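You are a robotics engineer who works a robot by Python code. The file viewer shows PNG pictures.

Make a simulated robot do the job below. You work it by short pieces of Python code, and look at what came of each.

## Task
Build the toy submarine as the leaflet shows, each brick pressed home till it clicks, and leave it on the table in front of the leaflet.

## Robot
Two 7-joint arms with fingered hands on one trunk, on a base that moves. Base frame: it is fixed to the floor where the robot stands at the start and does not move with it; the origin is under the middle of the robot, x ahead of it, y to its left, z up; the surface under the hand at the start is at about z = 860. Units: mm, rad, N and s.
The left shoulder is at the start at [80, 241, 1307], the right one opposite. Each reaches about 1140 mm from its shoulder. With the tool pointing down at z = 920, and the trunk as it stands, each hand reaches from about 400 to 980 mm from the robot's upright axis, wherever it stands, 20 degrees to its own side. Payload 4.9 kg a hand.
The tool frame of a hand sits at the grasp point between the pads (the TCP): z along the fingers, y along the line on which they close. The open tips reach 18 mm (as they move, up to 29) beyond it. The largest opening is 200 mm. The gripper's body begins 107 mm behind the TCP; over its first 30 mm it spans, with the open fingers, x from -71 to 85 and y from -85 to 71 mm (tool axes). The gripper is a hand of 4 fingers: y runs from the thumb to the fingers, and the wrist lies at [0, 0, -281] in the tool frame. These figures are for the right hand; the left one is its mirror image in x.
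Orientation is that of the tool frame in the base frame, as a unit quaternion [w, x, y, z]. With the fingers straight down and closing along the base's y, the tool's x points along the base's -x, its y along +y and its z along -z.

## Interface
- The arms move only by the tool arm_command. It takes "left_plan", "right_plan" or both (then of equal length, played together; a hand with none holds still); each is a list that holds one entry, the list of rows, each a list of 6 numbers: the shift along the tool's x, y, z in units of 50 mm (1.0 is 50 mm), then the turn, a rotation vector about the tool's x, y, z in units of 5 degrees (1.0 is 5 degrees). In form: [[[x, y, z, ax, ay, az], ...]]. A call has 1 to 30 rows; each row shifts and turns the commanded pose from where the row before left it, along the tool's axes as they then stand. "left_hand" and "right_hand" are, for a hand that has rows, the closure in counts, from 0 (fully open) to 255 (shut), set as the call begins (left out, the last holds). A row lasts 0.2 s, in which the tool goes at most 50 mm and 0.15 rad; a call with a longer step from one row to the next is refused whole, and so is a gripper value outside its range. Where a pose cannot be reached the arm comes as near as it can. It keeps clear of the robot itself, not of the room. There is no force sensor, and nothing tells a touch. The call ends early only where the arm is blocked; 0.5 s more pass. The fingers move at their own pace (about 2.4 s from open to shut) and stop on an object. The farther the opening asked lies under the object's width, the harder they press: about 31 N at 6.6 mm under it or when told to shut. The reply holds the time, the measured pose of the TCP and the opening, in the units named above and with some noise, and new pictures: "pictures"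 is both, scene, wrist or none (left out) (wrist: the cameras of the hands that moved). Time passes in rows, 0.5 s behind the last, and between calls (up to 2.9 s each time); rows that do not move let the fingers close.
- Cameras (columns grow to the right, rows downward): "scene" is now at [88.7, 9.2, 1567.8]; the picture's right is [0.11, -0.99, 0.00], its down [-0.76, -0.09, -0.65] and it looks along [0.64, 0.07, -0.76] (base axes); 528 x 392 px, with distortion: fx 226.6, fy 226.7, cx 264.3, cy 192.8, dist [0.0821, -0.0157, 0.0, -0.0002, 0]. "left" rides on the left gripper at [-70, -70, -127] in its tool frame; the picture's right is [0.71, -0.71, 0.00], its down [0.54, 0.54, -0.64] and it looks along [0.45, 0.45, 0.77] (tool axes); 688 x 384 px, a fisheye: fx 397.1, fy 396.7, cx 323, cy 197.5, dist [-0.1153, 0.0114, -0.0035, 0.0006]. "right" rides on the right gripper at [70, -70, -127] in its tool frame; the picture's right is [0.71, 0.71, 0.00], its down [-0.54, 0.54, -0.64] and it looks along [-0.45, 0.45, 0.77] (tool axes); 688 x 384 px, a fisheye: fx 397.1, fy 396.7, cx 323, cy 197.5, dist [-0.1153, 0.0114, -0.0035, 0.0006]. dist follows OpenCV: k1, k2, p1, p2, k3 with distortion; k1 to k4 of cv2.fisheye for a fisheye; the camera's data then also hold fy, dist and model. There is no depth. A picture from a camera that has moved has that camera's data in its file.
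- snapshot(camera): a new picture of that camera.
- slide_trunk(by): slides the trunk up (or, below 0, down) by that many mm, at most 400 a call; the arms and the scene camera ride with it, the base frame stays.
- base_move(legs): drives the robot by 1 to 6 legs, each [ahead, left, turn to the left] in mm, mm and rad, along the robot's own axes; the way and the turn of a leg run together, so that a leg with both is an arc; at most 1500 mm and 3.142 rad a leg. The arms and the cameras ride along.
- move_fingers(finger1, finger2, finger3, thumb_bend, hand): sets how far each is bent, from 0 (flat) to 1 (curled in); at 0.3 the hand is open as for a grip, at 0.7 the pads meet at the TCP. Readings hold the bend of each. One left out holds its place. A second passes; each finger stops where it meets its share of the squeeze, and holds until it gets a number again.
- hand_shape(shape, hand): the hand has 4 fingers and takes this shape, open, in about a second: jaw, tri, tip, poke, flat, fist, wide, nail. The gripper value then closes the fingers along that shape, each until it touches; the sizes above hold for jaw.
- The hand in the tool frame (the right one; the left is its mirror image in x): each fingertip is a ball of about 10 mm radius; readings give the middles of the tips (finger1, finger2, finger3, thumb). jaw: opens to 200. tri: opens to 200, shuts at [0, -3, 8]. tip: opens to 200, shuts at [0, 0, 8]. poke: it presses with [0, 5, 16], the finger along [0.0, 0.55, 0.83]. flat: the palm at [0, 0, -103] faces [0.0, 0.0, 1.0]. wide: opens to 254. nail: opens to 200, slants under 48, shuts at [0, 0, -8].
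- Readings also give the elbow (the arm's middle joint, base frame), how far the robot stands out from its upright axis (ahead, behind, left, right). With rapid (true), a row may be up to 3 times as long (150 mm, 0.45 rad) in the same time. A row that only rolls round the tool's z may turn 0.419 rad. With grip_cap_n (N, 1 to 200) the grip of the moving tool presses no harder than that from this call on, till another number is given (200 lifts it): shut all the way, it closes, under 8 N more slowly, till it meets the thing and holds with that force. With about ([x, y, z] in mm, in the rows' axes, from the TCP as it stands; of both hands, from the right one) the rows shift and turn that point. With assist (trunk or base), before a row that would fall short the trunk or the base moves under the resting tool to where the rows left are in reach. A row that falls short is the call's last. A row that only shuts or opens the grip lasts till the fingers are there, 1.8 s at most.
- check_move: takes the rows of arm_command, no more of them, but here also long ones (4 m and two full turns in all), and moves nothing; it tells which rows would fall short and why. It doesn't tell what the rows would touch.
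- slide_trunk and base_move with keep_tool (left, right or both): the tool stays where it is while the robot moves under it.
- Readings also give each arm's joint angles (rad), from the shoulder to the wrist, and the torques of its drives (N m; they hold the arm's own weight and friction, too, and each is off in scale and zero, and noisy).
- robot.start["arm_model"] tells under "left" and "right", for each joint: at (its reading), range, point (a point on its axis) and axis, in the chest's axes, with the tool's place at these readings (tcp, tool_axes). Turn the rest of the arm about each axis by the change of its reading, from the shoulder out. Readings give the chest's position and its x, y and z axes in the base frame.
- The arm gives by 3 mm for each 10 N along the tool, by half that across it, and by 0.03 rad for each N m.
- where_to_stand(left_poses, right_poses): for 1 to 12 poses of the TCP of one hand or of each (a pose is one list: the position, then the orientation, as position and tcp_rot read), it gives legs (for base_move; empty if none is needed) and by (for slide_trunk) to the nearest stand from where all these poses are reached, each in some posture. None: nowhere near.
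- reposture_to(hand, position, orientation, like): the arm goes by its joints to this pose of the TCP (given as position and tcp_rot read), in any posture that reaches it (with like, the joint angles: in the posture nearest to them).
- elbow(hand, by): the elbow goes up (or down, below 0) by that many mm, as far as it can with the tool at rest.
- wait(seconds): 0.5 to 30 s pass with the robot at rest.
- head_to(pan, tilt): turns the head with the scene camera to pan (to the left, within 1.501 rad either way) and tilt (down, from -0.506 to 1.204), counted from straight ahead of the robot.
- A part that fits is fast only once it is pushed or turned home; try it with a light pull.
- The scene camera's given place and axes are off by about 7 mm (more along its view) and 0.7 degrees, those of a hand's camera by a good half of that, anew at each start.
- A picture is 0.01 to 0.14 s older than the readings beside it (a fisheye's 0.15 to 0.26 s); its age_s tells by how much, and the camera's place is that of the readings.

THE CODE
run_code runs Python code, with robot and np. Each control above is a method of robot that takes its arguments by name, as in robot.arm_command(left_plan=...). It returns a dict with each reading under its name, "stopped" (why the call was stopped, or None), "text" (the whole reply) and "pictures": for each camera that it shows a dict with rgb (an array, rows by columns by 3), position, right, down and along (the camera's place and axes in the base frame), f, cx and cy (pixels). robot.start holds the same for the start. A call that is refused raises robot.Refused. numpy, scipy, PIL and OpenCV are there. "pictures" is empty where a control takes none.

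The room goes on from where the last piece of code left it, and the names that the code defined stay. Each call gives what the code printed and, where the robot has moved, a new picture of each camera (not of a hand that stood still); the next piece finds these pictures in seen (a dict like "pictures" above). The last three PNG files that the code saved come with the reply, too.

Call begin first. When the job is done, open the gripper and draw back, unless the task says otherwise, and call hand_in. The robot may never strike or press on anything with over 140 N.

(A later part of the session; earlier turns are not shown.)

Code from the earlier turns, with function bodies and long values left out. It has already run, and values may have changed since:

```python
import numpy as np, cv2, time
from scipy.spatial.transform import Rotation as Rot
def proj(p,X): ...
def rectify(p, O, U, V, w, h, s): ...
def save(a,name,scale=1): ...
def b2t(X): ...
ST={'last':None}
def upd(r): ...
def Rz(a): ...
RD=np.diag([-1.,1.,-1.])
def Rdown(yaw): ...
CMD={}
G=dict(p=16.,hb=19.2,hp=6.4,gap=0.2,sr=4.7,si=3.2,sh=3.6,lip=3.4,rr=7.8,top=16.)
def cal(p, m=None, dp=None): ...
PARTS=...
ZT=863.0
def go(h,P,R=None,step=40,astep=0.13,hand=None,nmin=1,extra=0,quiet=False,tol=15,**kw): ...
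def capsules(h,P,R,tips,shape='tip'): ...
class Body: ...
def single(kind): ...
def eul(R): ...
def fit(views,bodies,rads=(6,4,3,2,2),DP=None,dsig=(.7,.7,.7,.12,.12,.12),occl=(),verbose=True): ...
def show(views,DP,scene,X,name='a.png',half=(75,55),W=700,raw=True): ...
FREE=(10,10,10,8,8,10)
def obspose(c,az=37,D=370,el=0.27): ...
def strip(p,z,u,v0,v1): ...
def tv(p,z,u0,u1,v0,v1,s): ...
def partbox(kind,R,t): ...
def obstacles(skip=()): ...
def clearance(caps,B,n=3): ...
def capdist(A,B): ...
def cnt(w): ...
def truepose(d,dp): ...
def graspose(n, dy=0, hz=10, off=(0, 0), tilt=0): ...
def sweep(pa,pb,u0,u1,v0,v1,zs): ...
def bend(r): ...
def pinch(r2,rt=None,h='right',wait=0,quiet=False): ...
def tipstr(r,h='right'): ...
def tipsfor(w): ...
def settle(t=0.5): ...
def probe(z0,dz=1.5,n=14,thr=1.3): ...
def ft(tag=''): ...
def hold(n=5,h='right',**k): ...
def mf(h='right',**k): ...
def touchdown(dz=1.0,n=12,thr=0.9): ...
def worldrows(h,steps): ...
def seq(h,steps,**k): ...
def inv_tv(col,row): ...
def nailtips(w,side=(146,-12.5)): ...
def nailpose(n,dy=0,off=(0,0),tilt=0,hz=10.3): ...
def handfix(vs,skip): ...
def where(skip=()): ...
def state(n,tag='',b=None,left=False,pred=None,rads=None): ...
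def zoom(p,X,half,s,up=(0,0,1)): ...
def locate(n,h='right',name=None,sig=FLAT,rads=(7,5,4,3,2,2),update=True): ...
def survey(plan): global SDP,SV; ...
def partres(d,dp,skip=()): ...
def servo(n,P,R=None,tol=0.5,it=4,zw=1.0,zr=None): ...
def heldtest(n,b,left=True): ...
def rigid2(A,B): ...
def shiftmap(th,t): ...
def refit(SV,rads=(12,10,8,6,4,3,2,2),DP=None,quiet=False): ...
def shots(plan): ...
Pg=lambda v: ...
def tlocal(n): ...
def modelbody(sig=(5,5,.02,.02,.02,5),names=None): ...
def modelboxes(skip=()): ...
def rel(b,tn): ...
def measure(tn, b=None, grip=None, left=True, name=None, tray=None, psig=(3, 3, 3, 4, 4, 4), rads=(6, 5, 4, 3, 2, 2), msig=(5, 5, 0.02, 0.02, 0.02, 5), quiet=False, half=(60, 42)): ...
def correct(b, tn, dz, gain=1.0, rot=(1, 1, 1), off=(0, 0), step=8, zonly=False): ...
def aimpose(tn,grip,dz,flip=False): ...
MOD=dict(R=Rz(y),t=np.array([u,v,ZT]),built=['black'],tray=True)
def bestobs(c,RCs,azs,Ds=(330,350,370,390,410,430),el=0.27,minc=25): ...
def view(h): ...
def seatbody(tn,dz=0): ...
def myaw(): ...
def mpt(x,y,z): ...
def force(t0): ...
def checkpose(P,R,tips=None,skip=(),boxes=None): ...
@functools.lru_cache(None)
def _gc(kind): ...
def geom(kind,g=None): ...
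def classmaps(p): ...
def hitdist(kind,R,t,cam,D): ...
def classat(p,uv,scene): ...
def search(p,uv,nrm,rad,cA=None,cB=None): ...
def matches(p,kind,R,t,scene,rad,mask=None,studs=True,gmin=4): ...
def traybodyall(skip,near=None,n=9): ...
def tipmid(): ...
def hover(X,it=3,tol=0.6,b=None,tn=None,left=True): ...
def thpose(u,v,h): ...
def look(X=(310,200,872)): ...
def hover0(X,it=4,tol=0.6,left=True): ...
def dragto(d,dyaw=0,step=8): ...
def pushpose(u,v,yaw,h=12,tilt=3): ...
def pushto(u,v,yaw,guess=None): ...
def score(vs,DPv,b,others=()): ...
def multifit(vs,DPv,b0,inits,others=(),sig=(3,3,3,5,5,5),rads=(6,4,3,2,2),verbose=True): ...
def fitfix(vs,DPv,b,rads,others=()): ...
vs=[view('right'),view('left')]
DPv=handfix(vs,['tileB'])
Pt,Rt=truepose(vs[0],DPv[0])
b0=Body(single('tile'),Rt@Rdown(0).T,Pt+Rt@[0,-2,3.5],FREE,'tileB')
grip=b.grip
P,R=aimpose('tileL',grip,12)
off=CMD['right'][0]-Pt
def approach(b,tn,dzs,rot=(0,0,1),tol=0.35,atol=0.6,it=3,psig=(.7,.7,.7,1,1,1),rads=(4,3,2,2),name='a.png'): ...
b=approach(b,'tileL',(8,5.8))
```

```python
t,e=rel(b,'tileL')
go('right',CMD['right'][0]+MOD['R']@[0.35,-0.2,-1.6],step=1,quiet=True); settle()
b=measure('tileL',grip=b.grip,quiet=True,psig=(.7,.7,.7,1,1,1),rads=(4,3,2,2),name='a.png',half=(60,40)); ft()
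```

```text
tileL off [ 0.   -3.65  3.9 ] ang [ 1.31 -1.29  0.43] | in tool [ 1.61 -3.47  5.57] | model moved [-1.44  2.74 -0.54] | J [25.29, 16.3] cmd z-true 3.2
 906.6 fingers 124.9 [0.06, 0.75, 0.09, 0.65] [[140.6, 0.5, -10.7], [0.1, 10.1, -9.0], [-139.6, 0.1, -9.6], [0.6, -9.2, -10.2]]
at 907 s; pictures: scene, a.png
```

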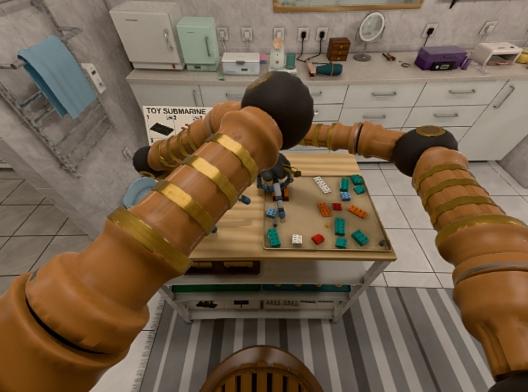

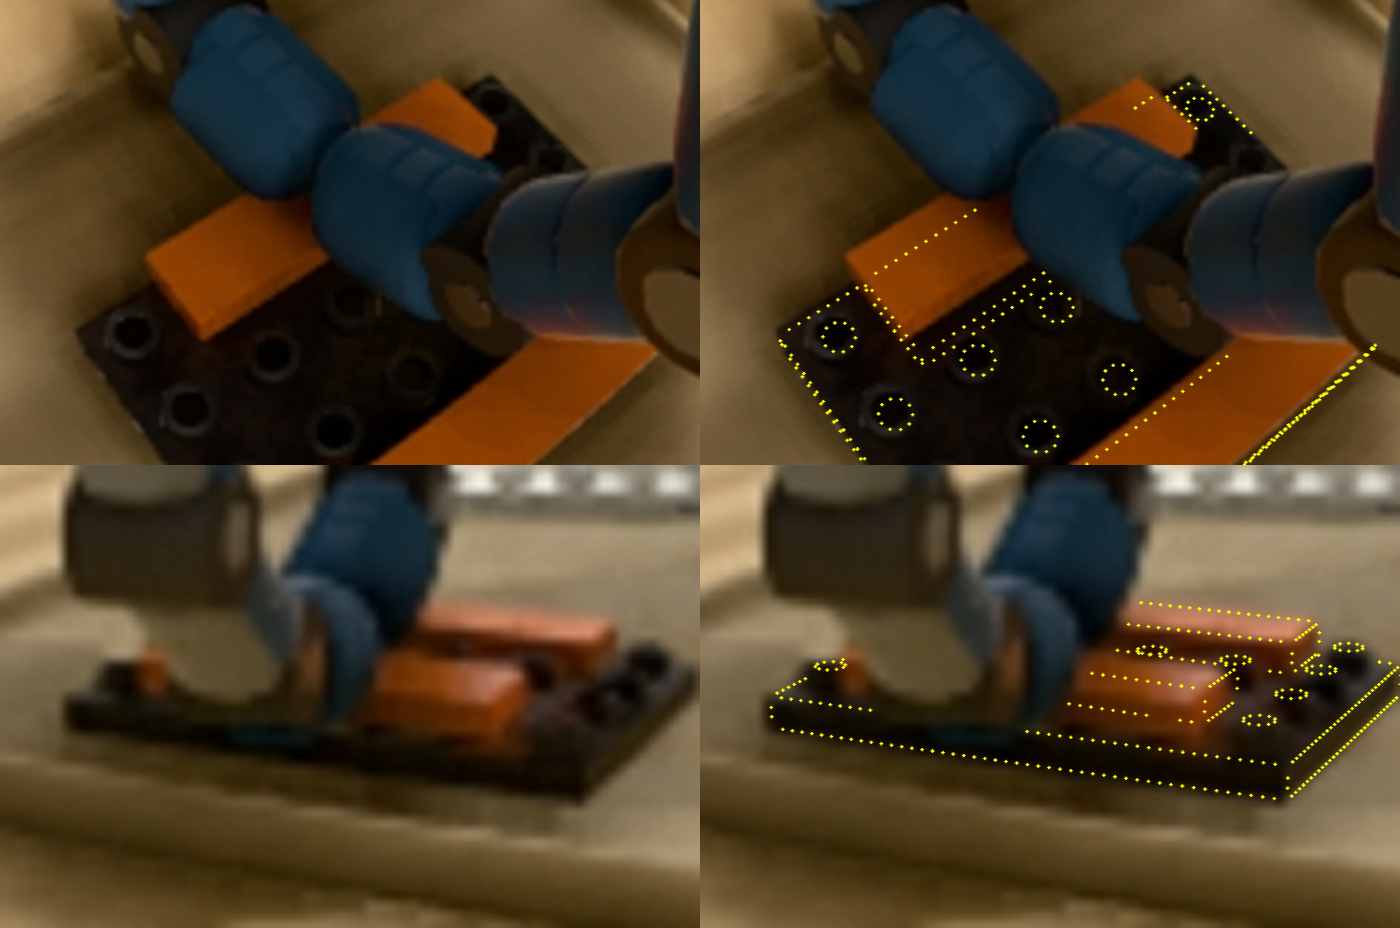

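```python
measure(None,quiet=True); b=measure('tileL',b=seatbody('tileL',3.5),quiet=False,psig=(1.5,1.5,2,3,3,2),rads=(5,4,3,2,2),name='a.png',half=(60,40)); ft()
```

```text
model moved [0.88 1.79 0.29] hand [283.07 376.13 881.05]
fit {('r0', 'model'): (14, 0.88), ('r0', 'tray'): (172, 0.15), ('l1', 'tileL'): (15, 0.63), ('l1', 'model'): (33, 0.9), ('l1', 'tray'): (334, 0.35)}
tileL off [-1.22 -3.01  2.95] ang [ 0.92 -0.05  0.29] | in tool [-0.24  2.06  5.97] | model moved [ 1.36  3.14 -0.39] | J [25.29, 16.3] cmd z-true 2.9
 906.6 fingers 124.9 [0.06, 0.75, 0.09, 0.65] [[140.6, 0.5, -10.7], [0.1, 10.1, -9.0], [-139.6, 0.1, -9.6], [0.6, -9.2, -10.2]]
at 909 s; pictures: a.png
```

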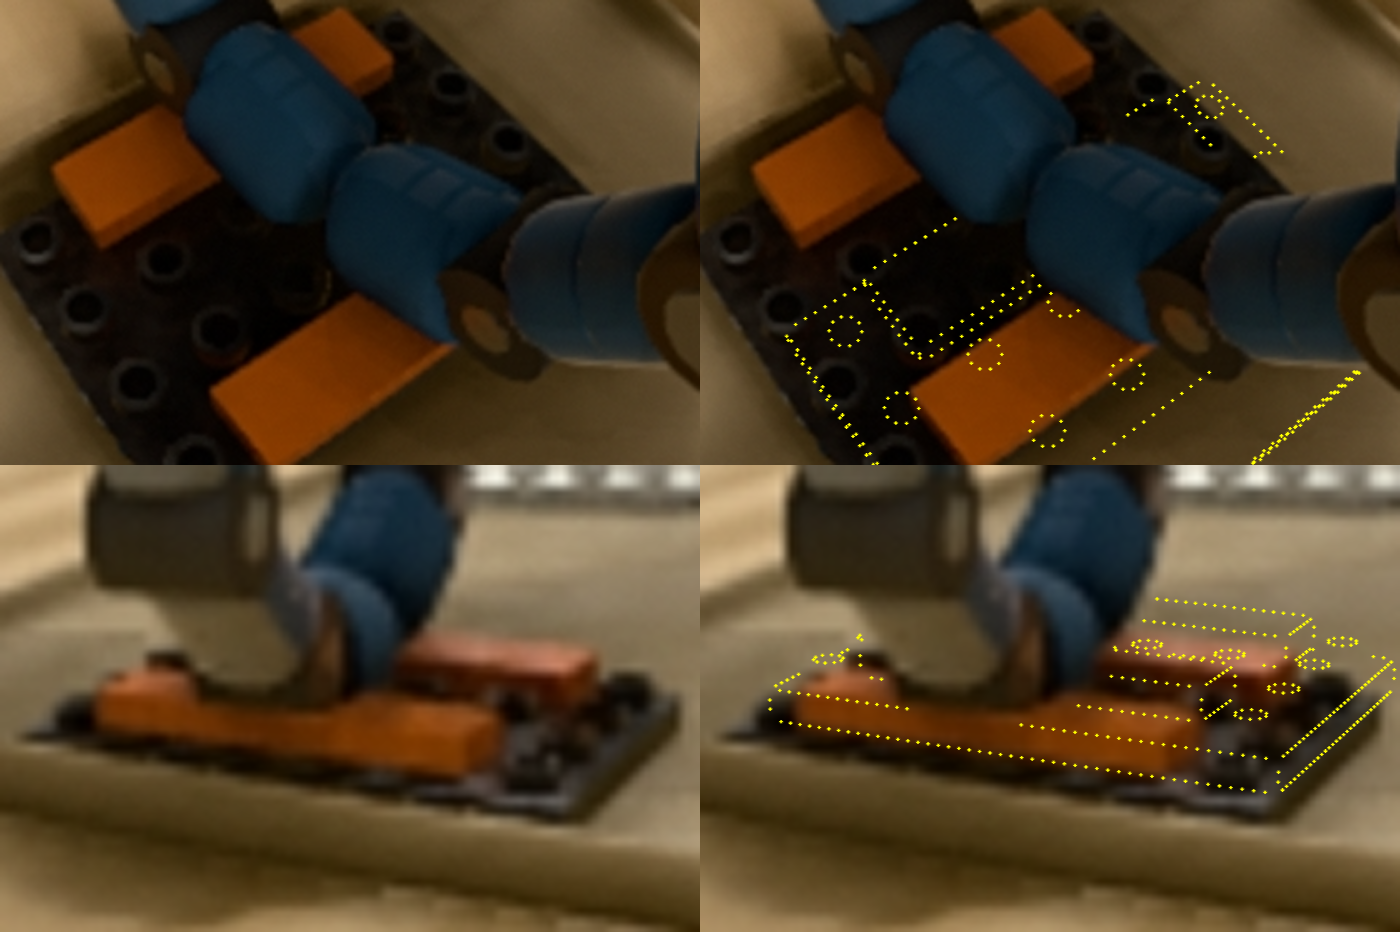

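```python
seq('right',[[0,0,4],[0,0,10],[0,0,20]]); go('right',[285,375,925],Rdown(20),quiet=True); settle()
d=view('right'); dp=handfix([d],[])[0]; p=cal(d,dp=dp)
save(rectify(p,[380,460,ZT+6.4],[0,-1,0],[-1,0,0],200,200,4),'b.png')
```

```text
at 912 s; pictures: scene, right, b.png
```

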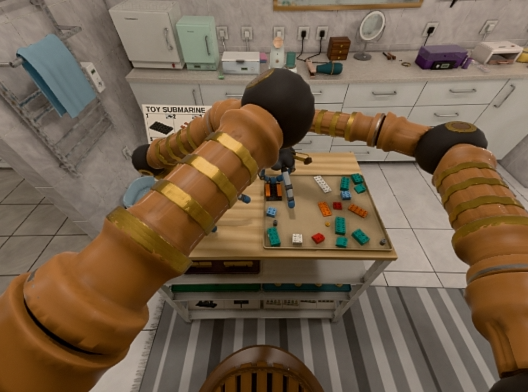

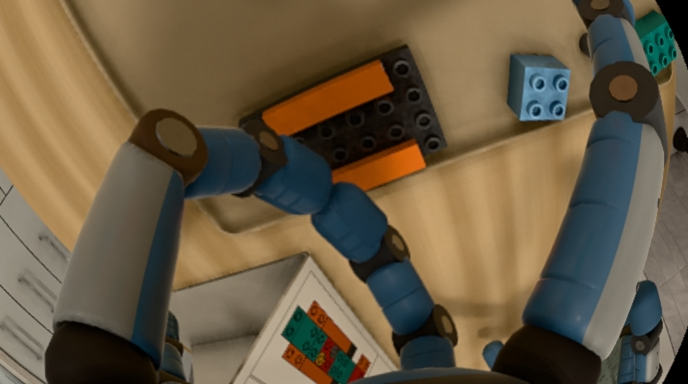

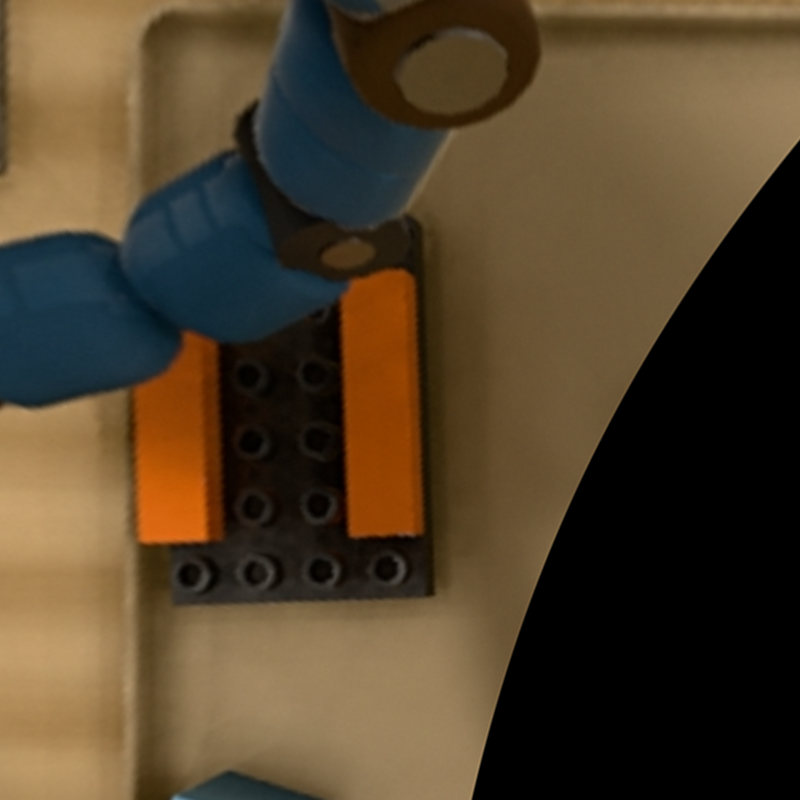

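```python
MOD['R']=Rz(2.); MOD['t']=np.array([279,385.5,ZT])
go('right',[280,390,965],Rdown(50),quiet=True,grip_cap_n=200)
r=upd(robot.hand_shape(shape='tip',hand='right')); mf(finger1=0,finger3=0,finger2=bend(16),thumb_bend=bend(16)); settle(1.5); pinch(16,16,wait=1)
R1=Rdown(myaw()+90); P1=mpt(0,24,45)+[0,0,8]; print(checkpose(mpt(0,24,30),R1))
```

```text
pinch 16 16 [0.08, 0.67, 0.0, 0.67] f2 [-0.2, 18.7, 8.2] th [-0.1, -17.2, 7.8] [1.16, 24.91, 17.23, -2.38]
([(6.9, 'rimL', 'th'), (47.5, 'blueA', 'f2'), (61.4, 'leaflet', 'th')], -10)
at 919 s; pictures: scene, right
```

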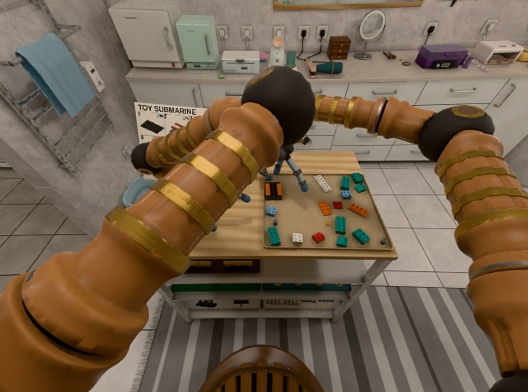

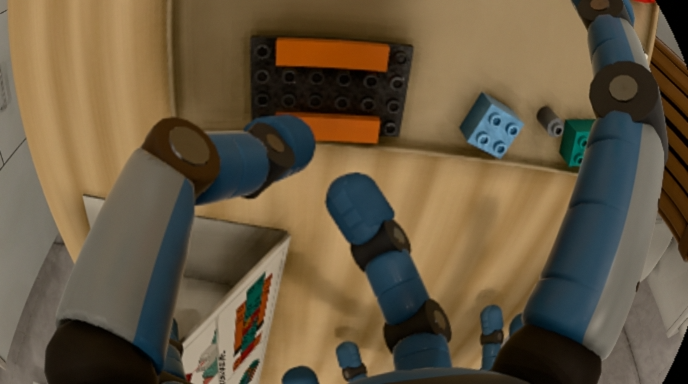

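```python
c=mpt(0,10,15)
RCs=[capsules('right',mpt(x,0,35+dz),Rdown(myaw()),tipsfor(40)) for dz in (0,40) for x in (-32,32)]+[capsules('right',mpt(0,24,30+dz),Rdown(myaw()+90),tipsfor(12)) for dz in (0,40)]
Po,Ro=bestobs(c,RCs,(65,60,55,50,45,70,40),Ds=(370,390,410,430,450,470))
go('left',Po,Ro,quiet=True); print(checkpose(mpt(0,24,30),R1))
go('right',P1+[0,0,25],R1,quiet=True); go('right',P1+[-2,0,3],quiet=True); settle()
b=measure('tileL',b=seatbody('tileL',3.7),quiet=False,psig=(1.5,1.5,2,3,3,2),rads=(5,4,3,2,2),name='a.png',half=(60,40))
```

```text
obs 60 410 26 118.9 889
([(6.9, 'rimL', 'th'), (47.5, 'blueA', 'f2'), (61.4, 'leaflet', 'th')], 21)
fit {('r0', 'tileL'): (70, 0.13), ('r0', 'model'): (305, 0.44), ('r0', 'tray'): (386, 0.23), ('l1', 'tileL'): (86, 0.27), ('l1', 'model'): (158, 0.35), ('l1', 'tray'): (417, 0.36)}
tileL off [ 0.2  -0.23  3.28] ang [0.88 0.2  0.14] | in tool [ 0.29  0.91 42.23] | model moved [-1.53  1.39 -0.08] | J [24.65, 17.13] cmd z-true 4.1
at 923 s; pictures: scene, right, left, a.png
```

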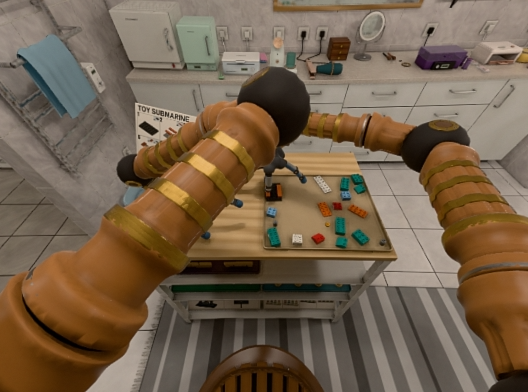

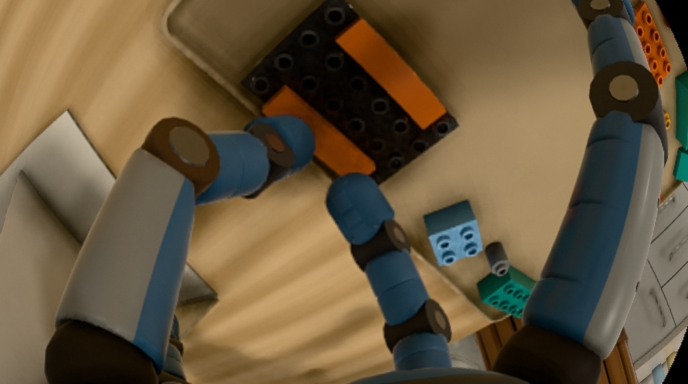

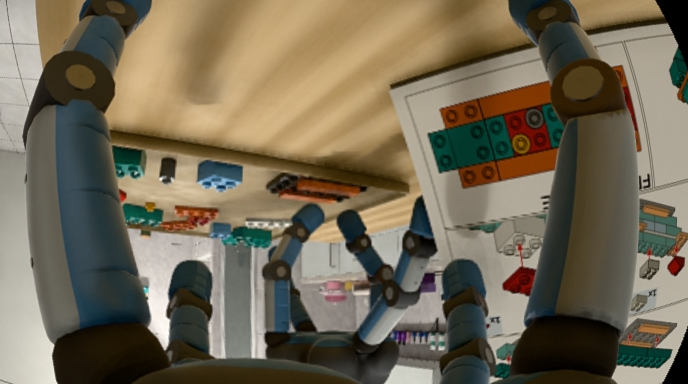

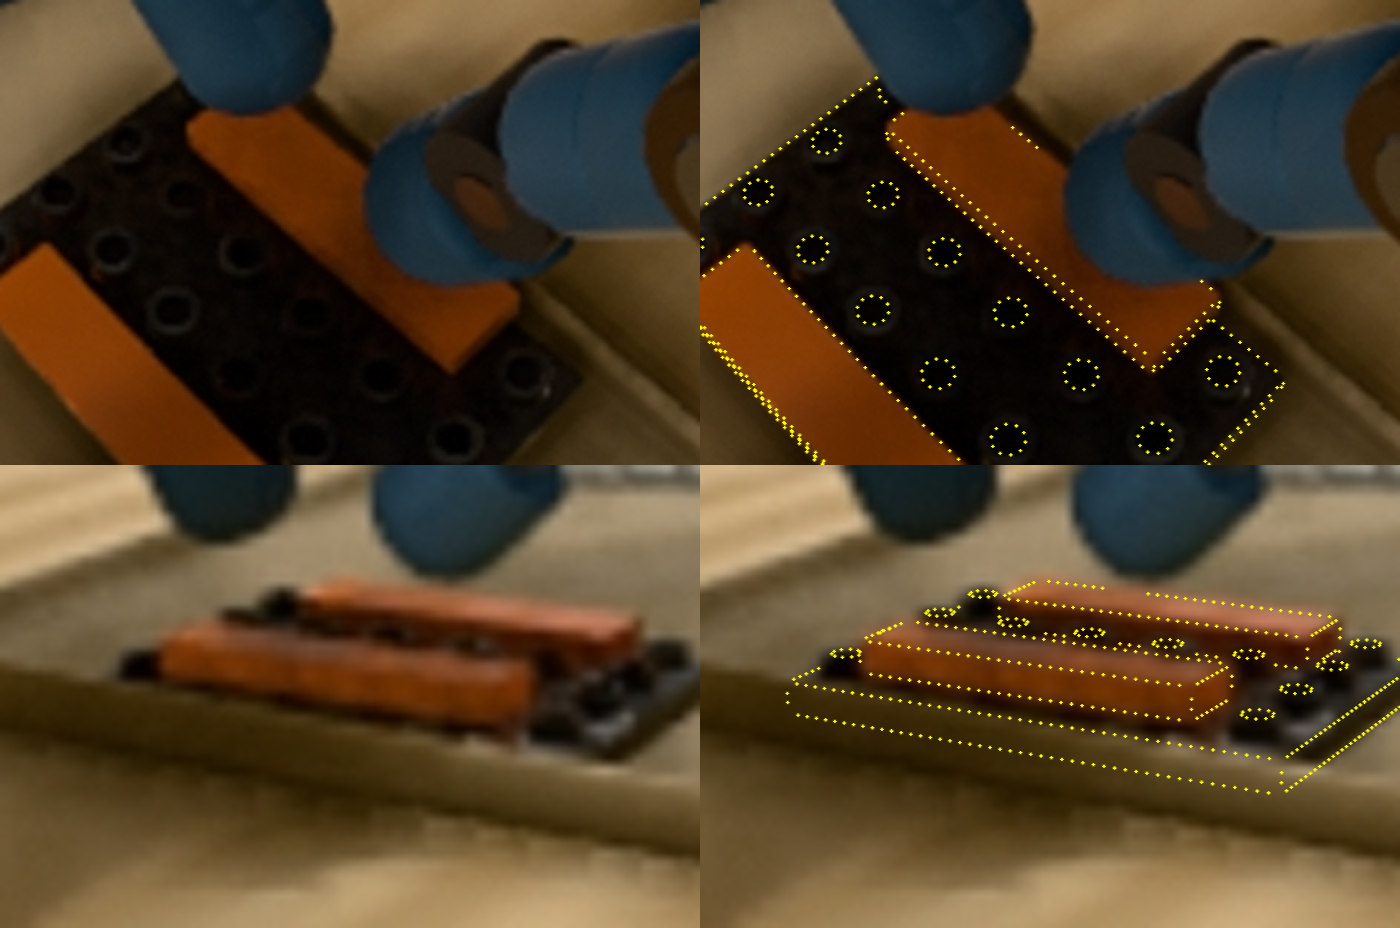

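```python
b=hover((0,23.7,29),b=b,tn='tileL')
def pressto(tn,b,Fs=(6,14,24),maxd=22,name='a.png',meas=True):
    t0=np.array(ST['last']['right_joint torques']); d=0; F=0
    lever=np.hypot(*(CMD['right'][0][:2]-b2t(ST['last']['right_elbow'])[:2]))
    for Ft in Fs:
        while F<Ft-1.5 and d<maxd:
            s=float(np.clip((Ft-F)/3.3,1,2.5)); go('right',CMD['right'][0]-[0,0,s],quiet=True,step=2); d+=s; F=force(t0)
        settle(); F=force(t0)
        if meas: b=measure(tn,b=b,quiet=True,psig=(.5,.5,1.5,2,2,1),rads=(4,3,2,2),name=name)
        print('   down %.1f F %.1f'%(d,F),ST['last']['right_joint torques']-t0)
    return b
b=pressto('tileL',b)
```

```text
tileL off [ 0.24 -0.28  3.2 ] ang [0.84 0.2  0.2 ] | in tool [ 0.14  1.   27.15] | model moved [ 0.02  0.06 -0.02] | J [25.16, 16.98] cmd z-true 4.3
tips at [ 0.53 24.03 28.75]
tileL off [ 0.37 -0.24  2.68] ang [0.65 0.61 0.01] | in tool [ 0.34  1.32 24.16] | model moved [-0.03 -0.    0.02] | J [23.21, 14.71] cmd z-true 2.2
   down 5.6 F 7.6 [-0.16 -1.95 -2.27 -0.63 -0.19  0.15 -0.03]
tileL off [ 0.41 -0.49  0.78] ang [0.62 0.05 0.  ] | in tool [ 0.25  0.5  23.67] | model moved [-0.07  0.08 -0.04] | J [21.72, 12.99] cmd z-true 0.6
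   down 9.6 F 13.3 [-0.1  -3.44 -3.99 -1.93 -0.6   0.46 -0.06]
tileL off [ 0.22 -0.28  0.08] ang [-0.25 -0.26  0.08] | in tool [ 0.51  1.17 25.06] | model moved [ 0.27 -0.1  -0.03] | J [18.73, 9.31] cmd z-true -3.8
   down 13.4 F 25.6 [-0.53 -6.43 -7.67 -1.13 -0.26  0.46 -0.1 ]
at 931 s; pictures: scene, right, a.png
```

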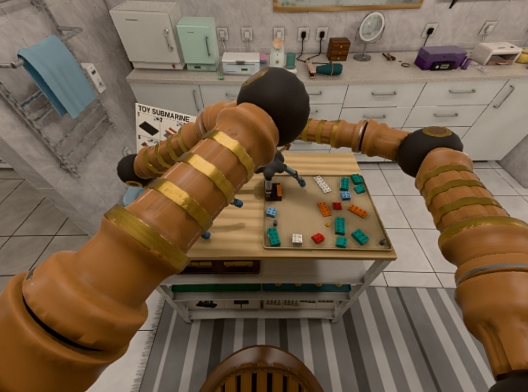

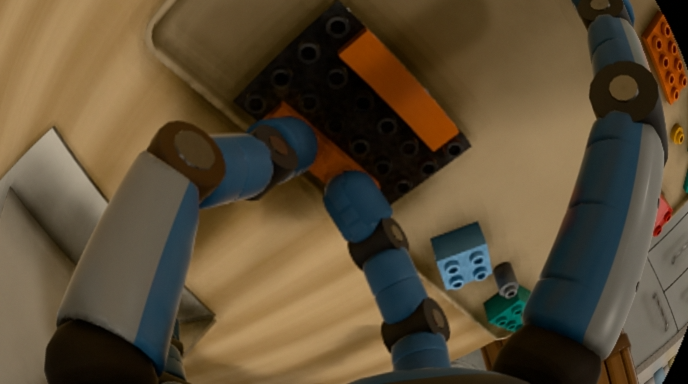

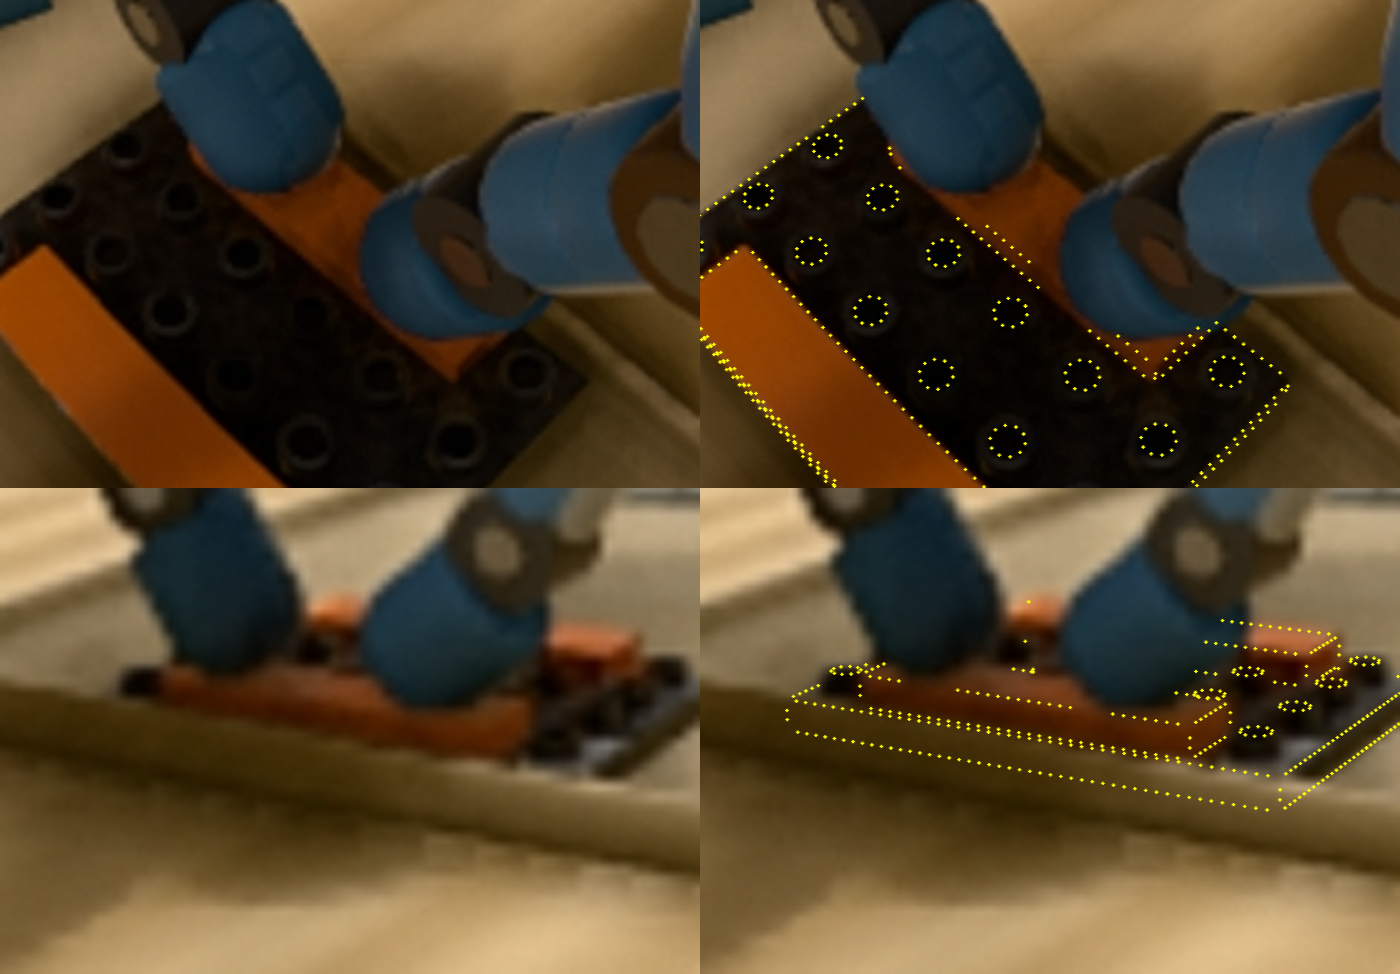

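```python
go('right',CMD['right'][0]-[0,0,2],quiet=True); go('right',CMD['right'][0]+[0,0,14],step=5,quiet=True); go('right',CMD['right'][0]+[0,0,25],quiet=True); settle()
b=measure('tileL',b=b,quiet=True,psig=(.5,.5,1,2,2,1),rads=(4,3,2,2))
MOD['built'].append('tileL')
src='''
def halfw(kind,dy):
    m=geom(kind)
    if m['t']=='round': return G['rr']
    return m['b'] if dy%180==0 else m['a']
def plangrasp(n,dys=(0,180),offs=(0,),tilts=(0,-3,3,-6,6,-9,9),hz=15,gap=5,top=6,yr=(-60,130),nail=False):
    k,u,v,y=PARTS[n]; B={**obstacles([n]),**(modelboxes() if MOD['tray'] else {})}; out=[]
    for dy in dys:
        yw=(y+dy-yr[0])%360+yr[0]
        if yw>yr[1]: continue
        for o in offs:
            for t in tilts:
                of=Rz(dy)@[o,0,0]; w=2*halfw(k,dy)+2*gap
                if nail:
                    P,R=nailpose(n,dy,of[:2],t,hz=9); c=min(clearance(capsules('right',P,R,tp),B,1)[0] for tp in (nailtips(w),nailtips(w-2*gap-6,(135,-2)),nailtips(w-2*gap-10,(122,0))))
                else:
                    P,R=graspose(n,dy,hz,of[:2],t); c=clearance(capsules('right',P,R,tipsfor(w)),B,1)[0]
                out.append((round(min(c[0],6)-abs(t)*.25-abs(o)*.15,1),dy,round(yw),o,t,c))
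    out.sort(key=lambda x:-x[0])
    for x in out[:top]: print(n,x)
    return out[0]
'''
open('h21.py','w').write(src); exec(src)
for n in ('t24A','t24B','t24C'): plangrasp(n,offs=(0,-6,6,-12,12),top=3,yr=(-100,200))
```

```text
tileL off [-0.01 -0.18  0.05] ang [-0.92  0.17  0.23] | in tool [ 0.15 -0.54 54.24] | model moved [ 0.71 -0.24 -0.07] | J [24.64, 17.11] cmd z-true 4.0
t24A (-3.8, 0, 13, 0, 0, (-3.8, 'rimL', 'f2'))
t24A (-3.8, 0, 13, -12, 0, (-2.0, 'rimL', 'f2'))
t24A (-3.8, 180, 193, 0, 0, (-3.8, 'rimL', 'th'))
t24B (-2.7, 0, -12, -12, 0, (-0.9, 'yellow', 'f2'))
t24B (-2.7, 180, 168, 12, 0, (-0.9, 'yellow', 'th'))
t24B (-3.4, 0, -12, -12, -3, (-0.9, 'yellow', 'f2'))
t24C (-2.3, 0, -17, 6, 0, (-1.4, 'tslB', 'th'))
t24C (-2.3, 180, 163, -6, 0, (-1.4, 'tslB', 'f2'))
t24C (-2.6, 0, -17, 6, 3, (-1.0, 'tslB', 'th'))
at 934 s; pictures: scene, right
```

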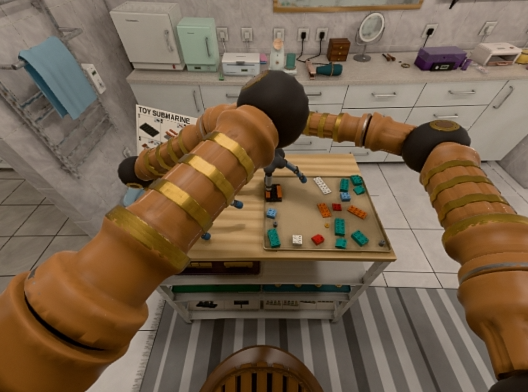

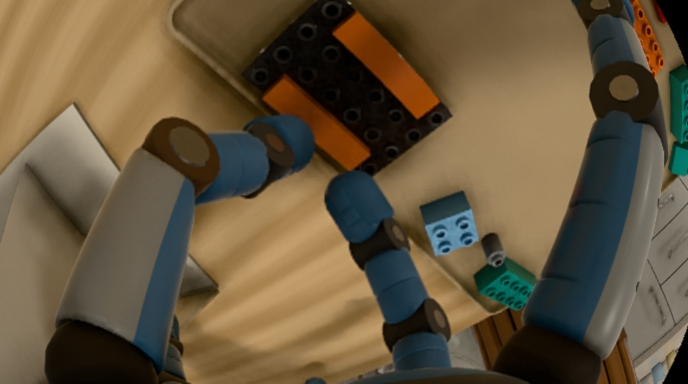

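```python
src='''
def setgap(r,h='right',tol=1.3):
    # bring both pinch tips to the radius r (they lag by a mm or two)
    a=b_=r
    for i in range(3):
        q=pinch(a,b_,h,wait=0.6,quiet=True); t=np.array(q[h+'_fingertips']); e2=r-t[1,1]; et=r+t[3,1]
        if abs(e2)<tol and abs(et)<tol: break
        if abs(e2)>=tol: a+=e2*.8
        if abs(et)>=tol: b_+=et*.8
    print('gap',tipstr(q,h)); return t
def travel(P,R,z=960,h='right',step=40,astep=0.13):
    P0=CMD[h][0]; z=max(z,P[2])
    if P0[2]<z-1: go(h,[P0[0],P0[1],z],quiet=True,step=25)
    go(h,[P[0],P[1],z],R,quiet=True,step=step,astep=astep)
    if z>P[2]+.1: go(h,P,R,quiet=True,step=25)
def straddle(n,dy=0,o=0,tilt=0,hz=15,gap=4,side=0,z=960):
    k=PARTS[n][0]; of=(Rz(dy)@[o,side,0])[:2]
    P,R=graspose(n,dy,hz,of,tilt); travel(P+[-3,0,48],R,z)
    t=setgap(halfw(k,dy)+10+gap); settle(); locate(n)
    P,R=graspose(n,dy,hz,of,tilt); P=P-R@[0,(t[1,1]+t[3,1])/2,0]
    servo(n,P+[0,0,max(8,36-hz)],R,it=3,tol=.7,zw=.3); servo(n,P,R,it=2,tol=.8)
    ST['g']=(P,R); return P,R
'''
open('h22.py','w').write(src); exec(src)
P,R=straddle('t24B',0,-6,0,hz=16)
IM=[]; b=state('t24B','around'); save(IM[-1],'a.png')
```

```text
gap [0.09, 0.62, 0.01, 0.62] f2 [0.3, 30.5, 7.9] th [-0.4, -29.5, 7.7]
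fit {('r0', 't24B'): (149, 0.18), ('r0', 'tray'): (723, 0.25)}
t24B at [107.06 151.59 865.5 ] [  0.     0.   -11.85] moved [-0.03 -0.07 -0.25] | hand -cmd [ 2.45  1.59 -2.01] dp [ 1.19 -0.16  0.23 -0.03  0.03  0.14]
servo 1 true-P [ 0.05  0.14 -0.65] [1.18, 18.86, 16.36, 0.24] misfit {}
servo 1 true-P [ 0.23 -0.47 -0.2 ] [1.26, 18.16, 16.26, 0.66] misfit {}
around part [107.26 151.79  -0.31] [  0.08  -0.2  -11.76] in tool [-5.86  1.11 24.07] tips [ 0.3 30.5  7.9] [ -0.4 -29.5   7.7] side 138.9 ball h [15.88 16.04] J [18.16, 16.26]
at 948 s; pictures: scene, right, a.png
```

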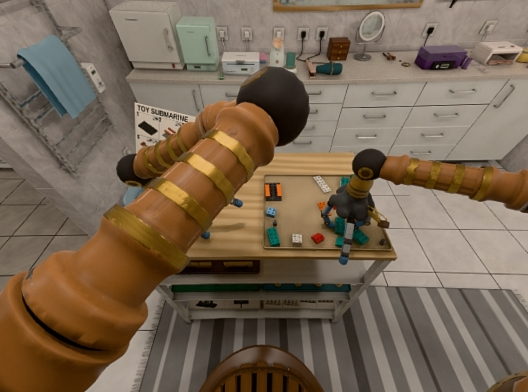

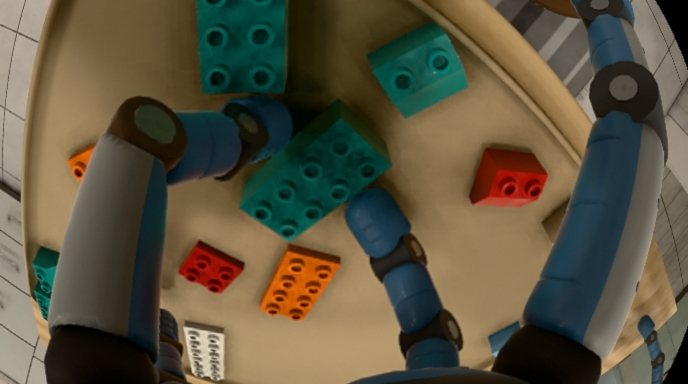

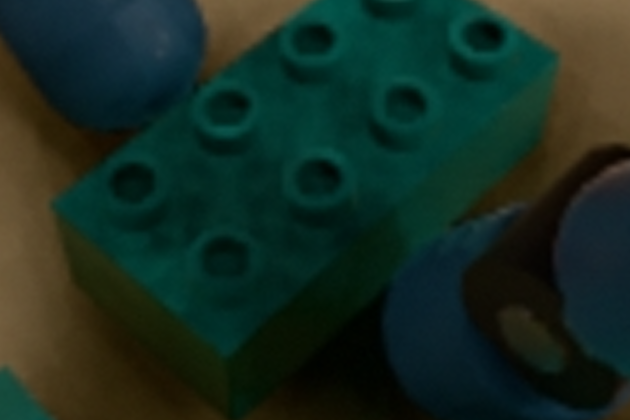

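```python
pinch(26.5,25.5); go('right',CMD['right'][0]-[0,0,2],quiet=True); pinch(21.5,20.5,wait=.5)
b=state('t24B','pinched',b=b)
seq('right',[[0,0,4],[0,0,6],[0,0,8]]); settle()
b=state('t24B','lifted',pred=b.grip); save(np.hstack(IM[-2:]),'a.png')
```

```text
pinch 26.5 25.5 [0.09, 0.63, 0.01, 0.63] f2 [-0.5, 26.4, 8.6] th [0.0, -26.8, 8.5] [1.03, 18.85, 16.32, 0.64]
pinch 21.5 20.5 [0.09, 0.64, 0.01, 0.65] f2 [0.3, 24.4, 7.5] th [0.0, -24.3, 9.1] [1.03, 17.78, 14.51, 0.63]
pinched part [107.16 150.78  -0.3 ] [ -0.14  -0.24 -11.32] in tool [-5.96 -0.09 22.7 ] tips [ 0.3 24.4  7.5] [  0.  -24.3   9.1] side 138.9 ball h [14.91 13.31] J [17.78, 14.51]
lifted part [107.98 151.62  16.05] [  0.59   0.06 -10.85] in tool [-6.32  0.55 22.31] tips [-0.2 22.3  8.3] [  0. -22.   8.] side 138.9 ball h [30.08 30.35] J [18.79, 16.29]
at 952 s; pictures: scene, right, a.png
```

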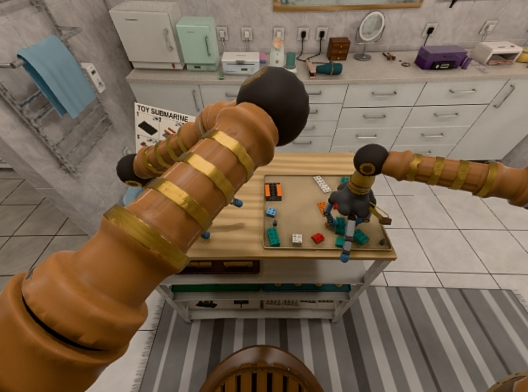

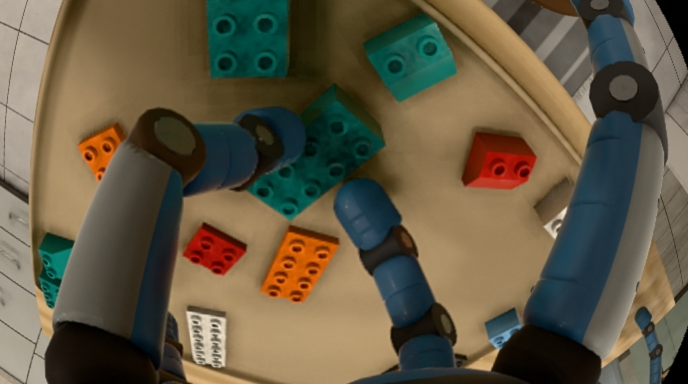

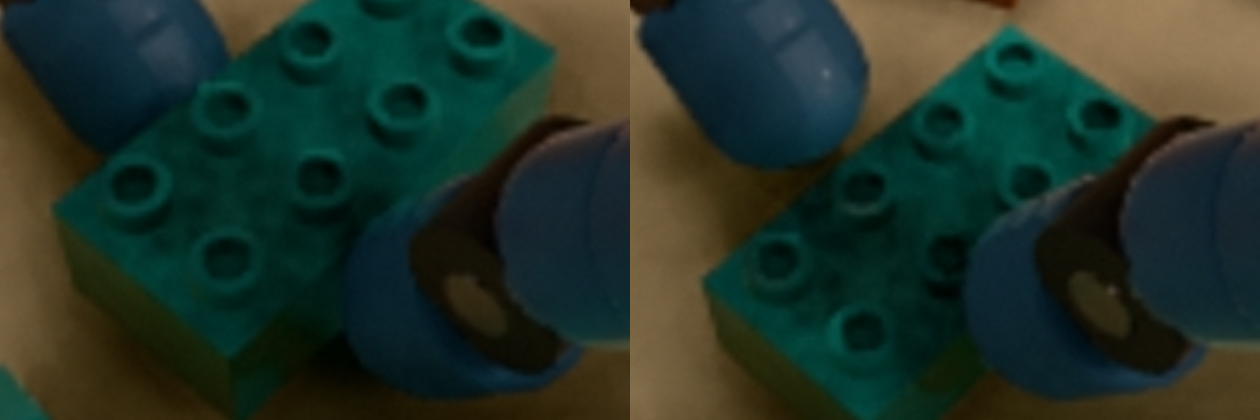

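```python
setgap(30); locate('t24B',name='a.png'); 
seq('right',[[0,0,15]]); settle(); go('right',CMD['right'][0]+[0,-25,0],quiet=True); settle(); locate('yellow',name='b.png')
```

```text
gap [0.09, 0.62, 0.01, 0.62] f2 [0.0, 29.5, 8.2] th [-0.6, -29.9, 8.5]
fit {('r0', 't24B'): (164, 0.15), ('r0', 'tray'): (659, 0.26)}
t24B at [107.1  151.08 865.5 ] [ -0.     0.   -11.25] moved [ 0.05 -0.51  0.59] | hand -cmd [ 3.1   1.8  -4.28] dp [ 0.64 -0.74  0.44  0.01  0.01  0.17]
fit {('r0', 'yellow'): (25, 0.16), ('r0', 'tray'): (880, 0.22)}
yellow at [117.63 193.33 865.5 ] [ 0. -0.  0.] moved [-0.23 -0.26  0.  ] | hand -cmd [ 2.81  2.56 -4.26] dp [ 1.66 -0.33 -0.42  0.01  0.07  0.16]
at 956 s; pictures: scene, right, a.png, b.png
```

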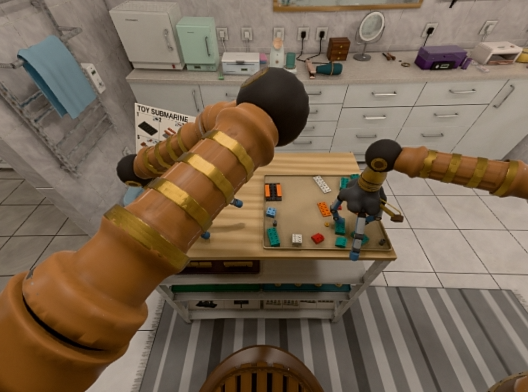

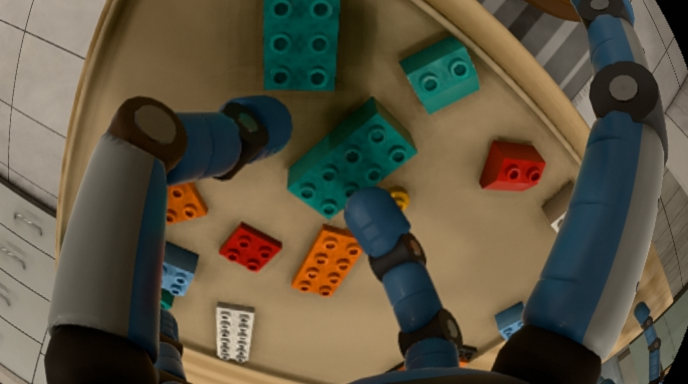

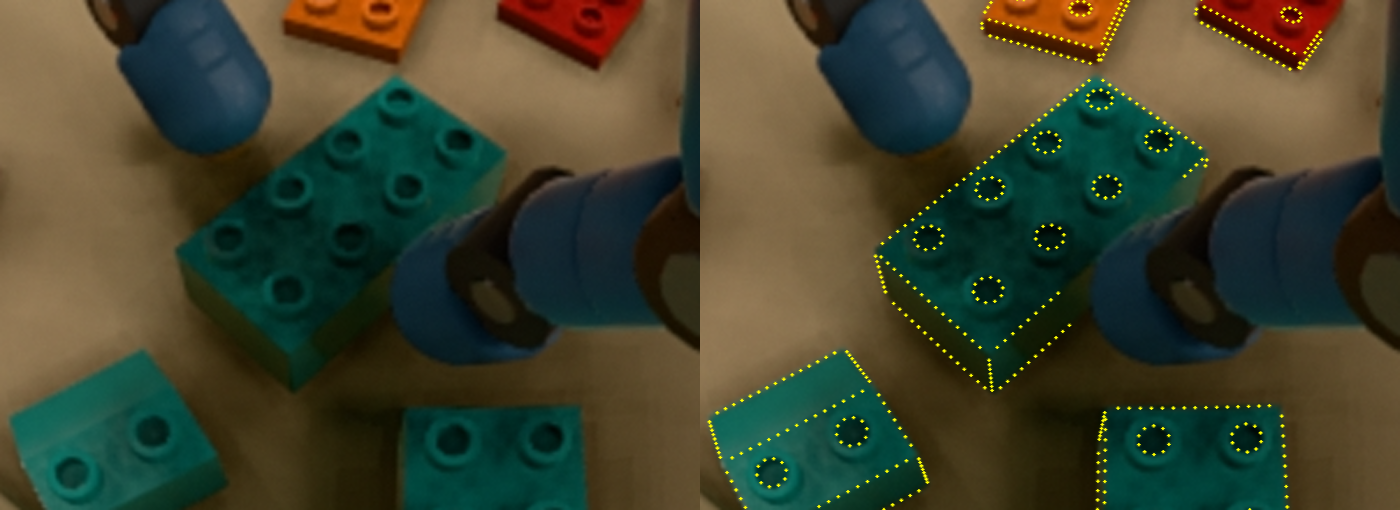

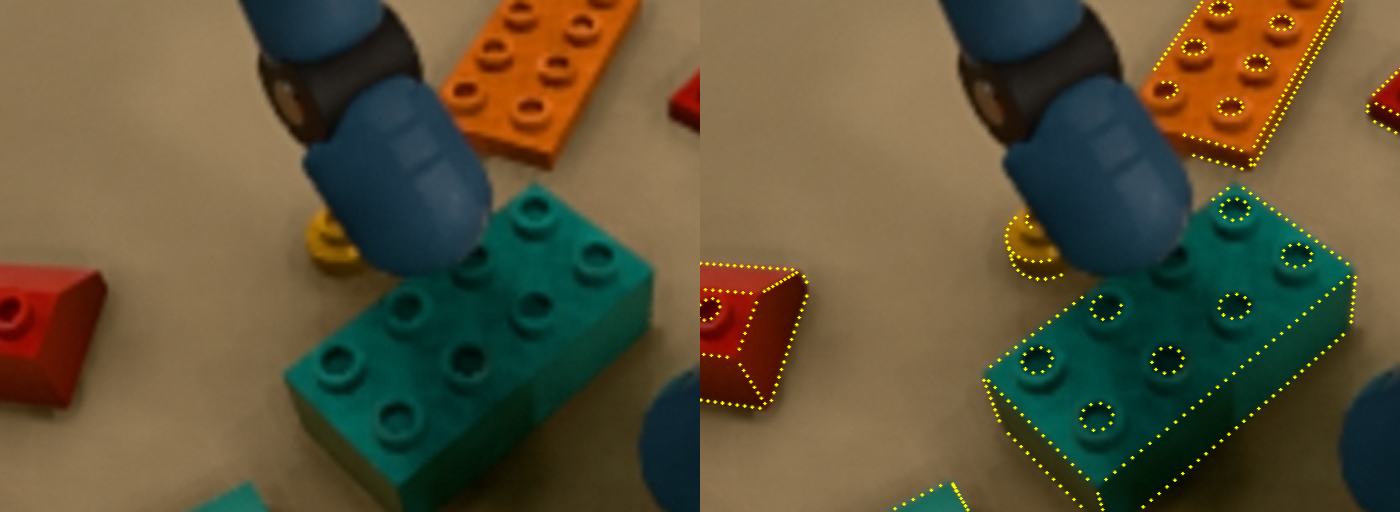

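```python
P,R=graspose('t24B',0,16,(-3,-1.0),0)
go('right',P+[-2.5,-2,24],R,quiet=True); servo('t24B',P+[0,0,18],R,it=2); servo('t24B',P,R,it=2,tol=.8)
pinch(27,26.5); go('right',CMD['right'][0]-[0,0,4],quiet=True); settle()
IM=[]; b=state('t24B','touch')
for rr in (24,21,18):
    pinch(rr,rr,wait=.5); b=state('t24B','r%d'%rr,b=b)
for i in range(2):
    seq('right',[[0,0,3]]); settle(); b=state('t24B','up%d'%i,b=b,rads=(6,5,4,3,2,2))
save(np.vstack([np.hstack(IM[:3]),np.hstack(IM[3:])]),'a.png',.8)
```

```text
servo 1 true-P [-0.13  0.16  1.06] [0.97, 18.84, 16.35, 0.27] misfit {}
servo 1 true-P [-0.54 -0.79  0.43] [1.08, 18.96, 16.31, 0.77] misfit {}
pinch 27 26.5 [0.09, 0.63, 0.01, 0.63] f2 [-0.3, 28.0, 7.9] th [-0.4, -27.0, 7.7] [0.97, 18.47, 16.23, 0.65]
touch part [107.32 151.02  -0.33] [  0.09  -0.2  -11.32] in tool [-3.82  1.74 20.43] tips [-0.3 28.   7.9] [ -0.4 -27.    7.7] side 138.9 ball h [12.26 12.34] J [18.77, 16.21]
pinch 24 24 [0.09, 0.64, 0.01, 0.64] f2 [0.6, 25.2, 8.3] th [0.1, -25.4, 7.4] [1.04, 18.73, 16.0, 0.65]
r24 part [107.08 149.17  -0.37] [  0.04  -0.27 -10.65] in tool [-3.9  -0.15 20.62] tips [ 0.6 25.2  8.3] [  0.1 -25.4   7.4] side 138.9 ball h [12.   12.81] J [18.73, 16.0]
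pinch 21 21 [0.09, 0.64, 0.01, 0.65] f2 [0.6, 24.2, 8.4] th [-0.2, -23.6, 8.0] [0.72, 17.57, 14.32, 0.63]
r21 part [107.03 149.04  -0.3 ] [ -0.15  -0.23 -10.64] in tool [-3.89 -0.16 21.75] tips [ 0.6 24.2  8.4] [ -0.2 -23.6   8. ] side 138.9 ball h [13.09 13.41] J [17.57, 14.32]
pinch 18 18 [0.09, 0.64, 0.01, 0.66] f2 [0.1, 23.1, 9.4] th [0.1, -22.3, 9.0] [0.58, 16.84, 13.31, 0.6]
r18 part [107.02 149.07  -0.28] [ -0.13  -0.3  -10.7 ] in tool [-3.94 -0.03 22.64] tips [ 0.1 23.1  9.4] [  0.1 -22.3   9. ] side 138.9 ball h [12.98 13.33] J [16.84, 13.31]
up0 part [106.99 149.1   -0.21] [  0.13  -0.17 -10.67] in tool [-3.52 -0.17 25.02] tips [ 0.1 23.1  9.4] [  0.1 -22.3   9. ] side 138.9 ball h [15.43 15.79] J [17.1, 13.58]
up1 part [107.02 149.54  -0.17] [ -0.07  -0.18 -10.93] in tool [-3.08 -0.2  30.58] tips [ 0.2 22.   8.8] [  0.3 -20.9   9.1] side 138.9 ball h [21.64 21.28] J [16.33, 10.98]
at 969 s; pictures: scene, right, a.png
```

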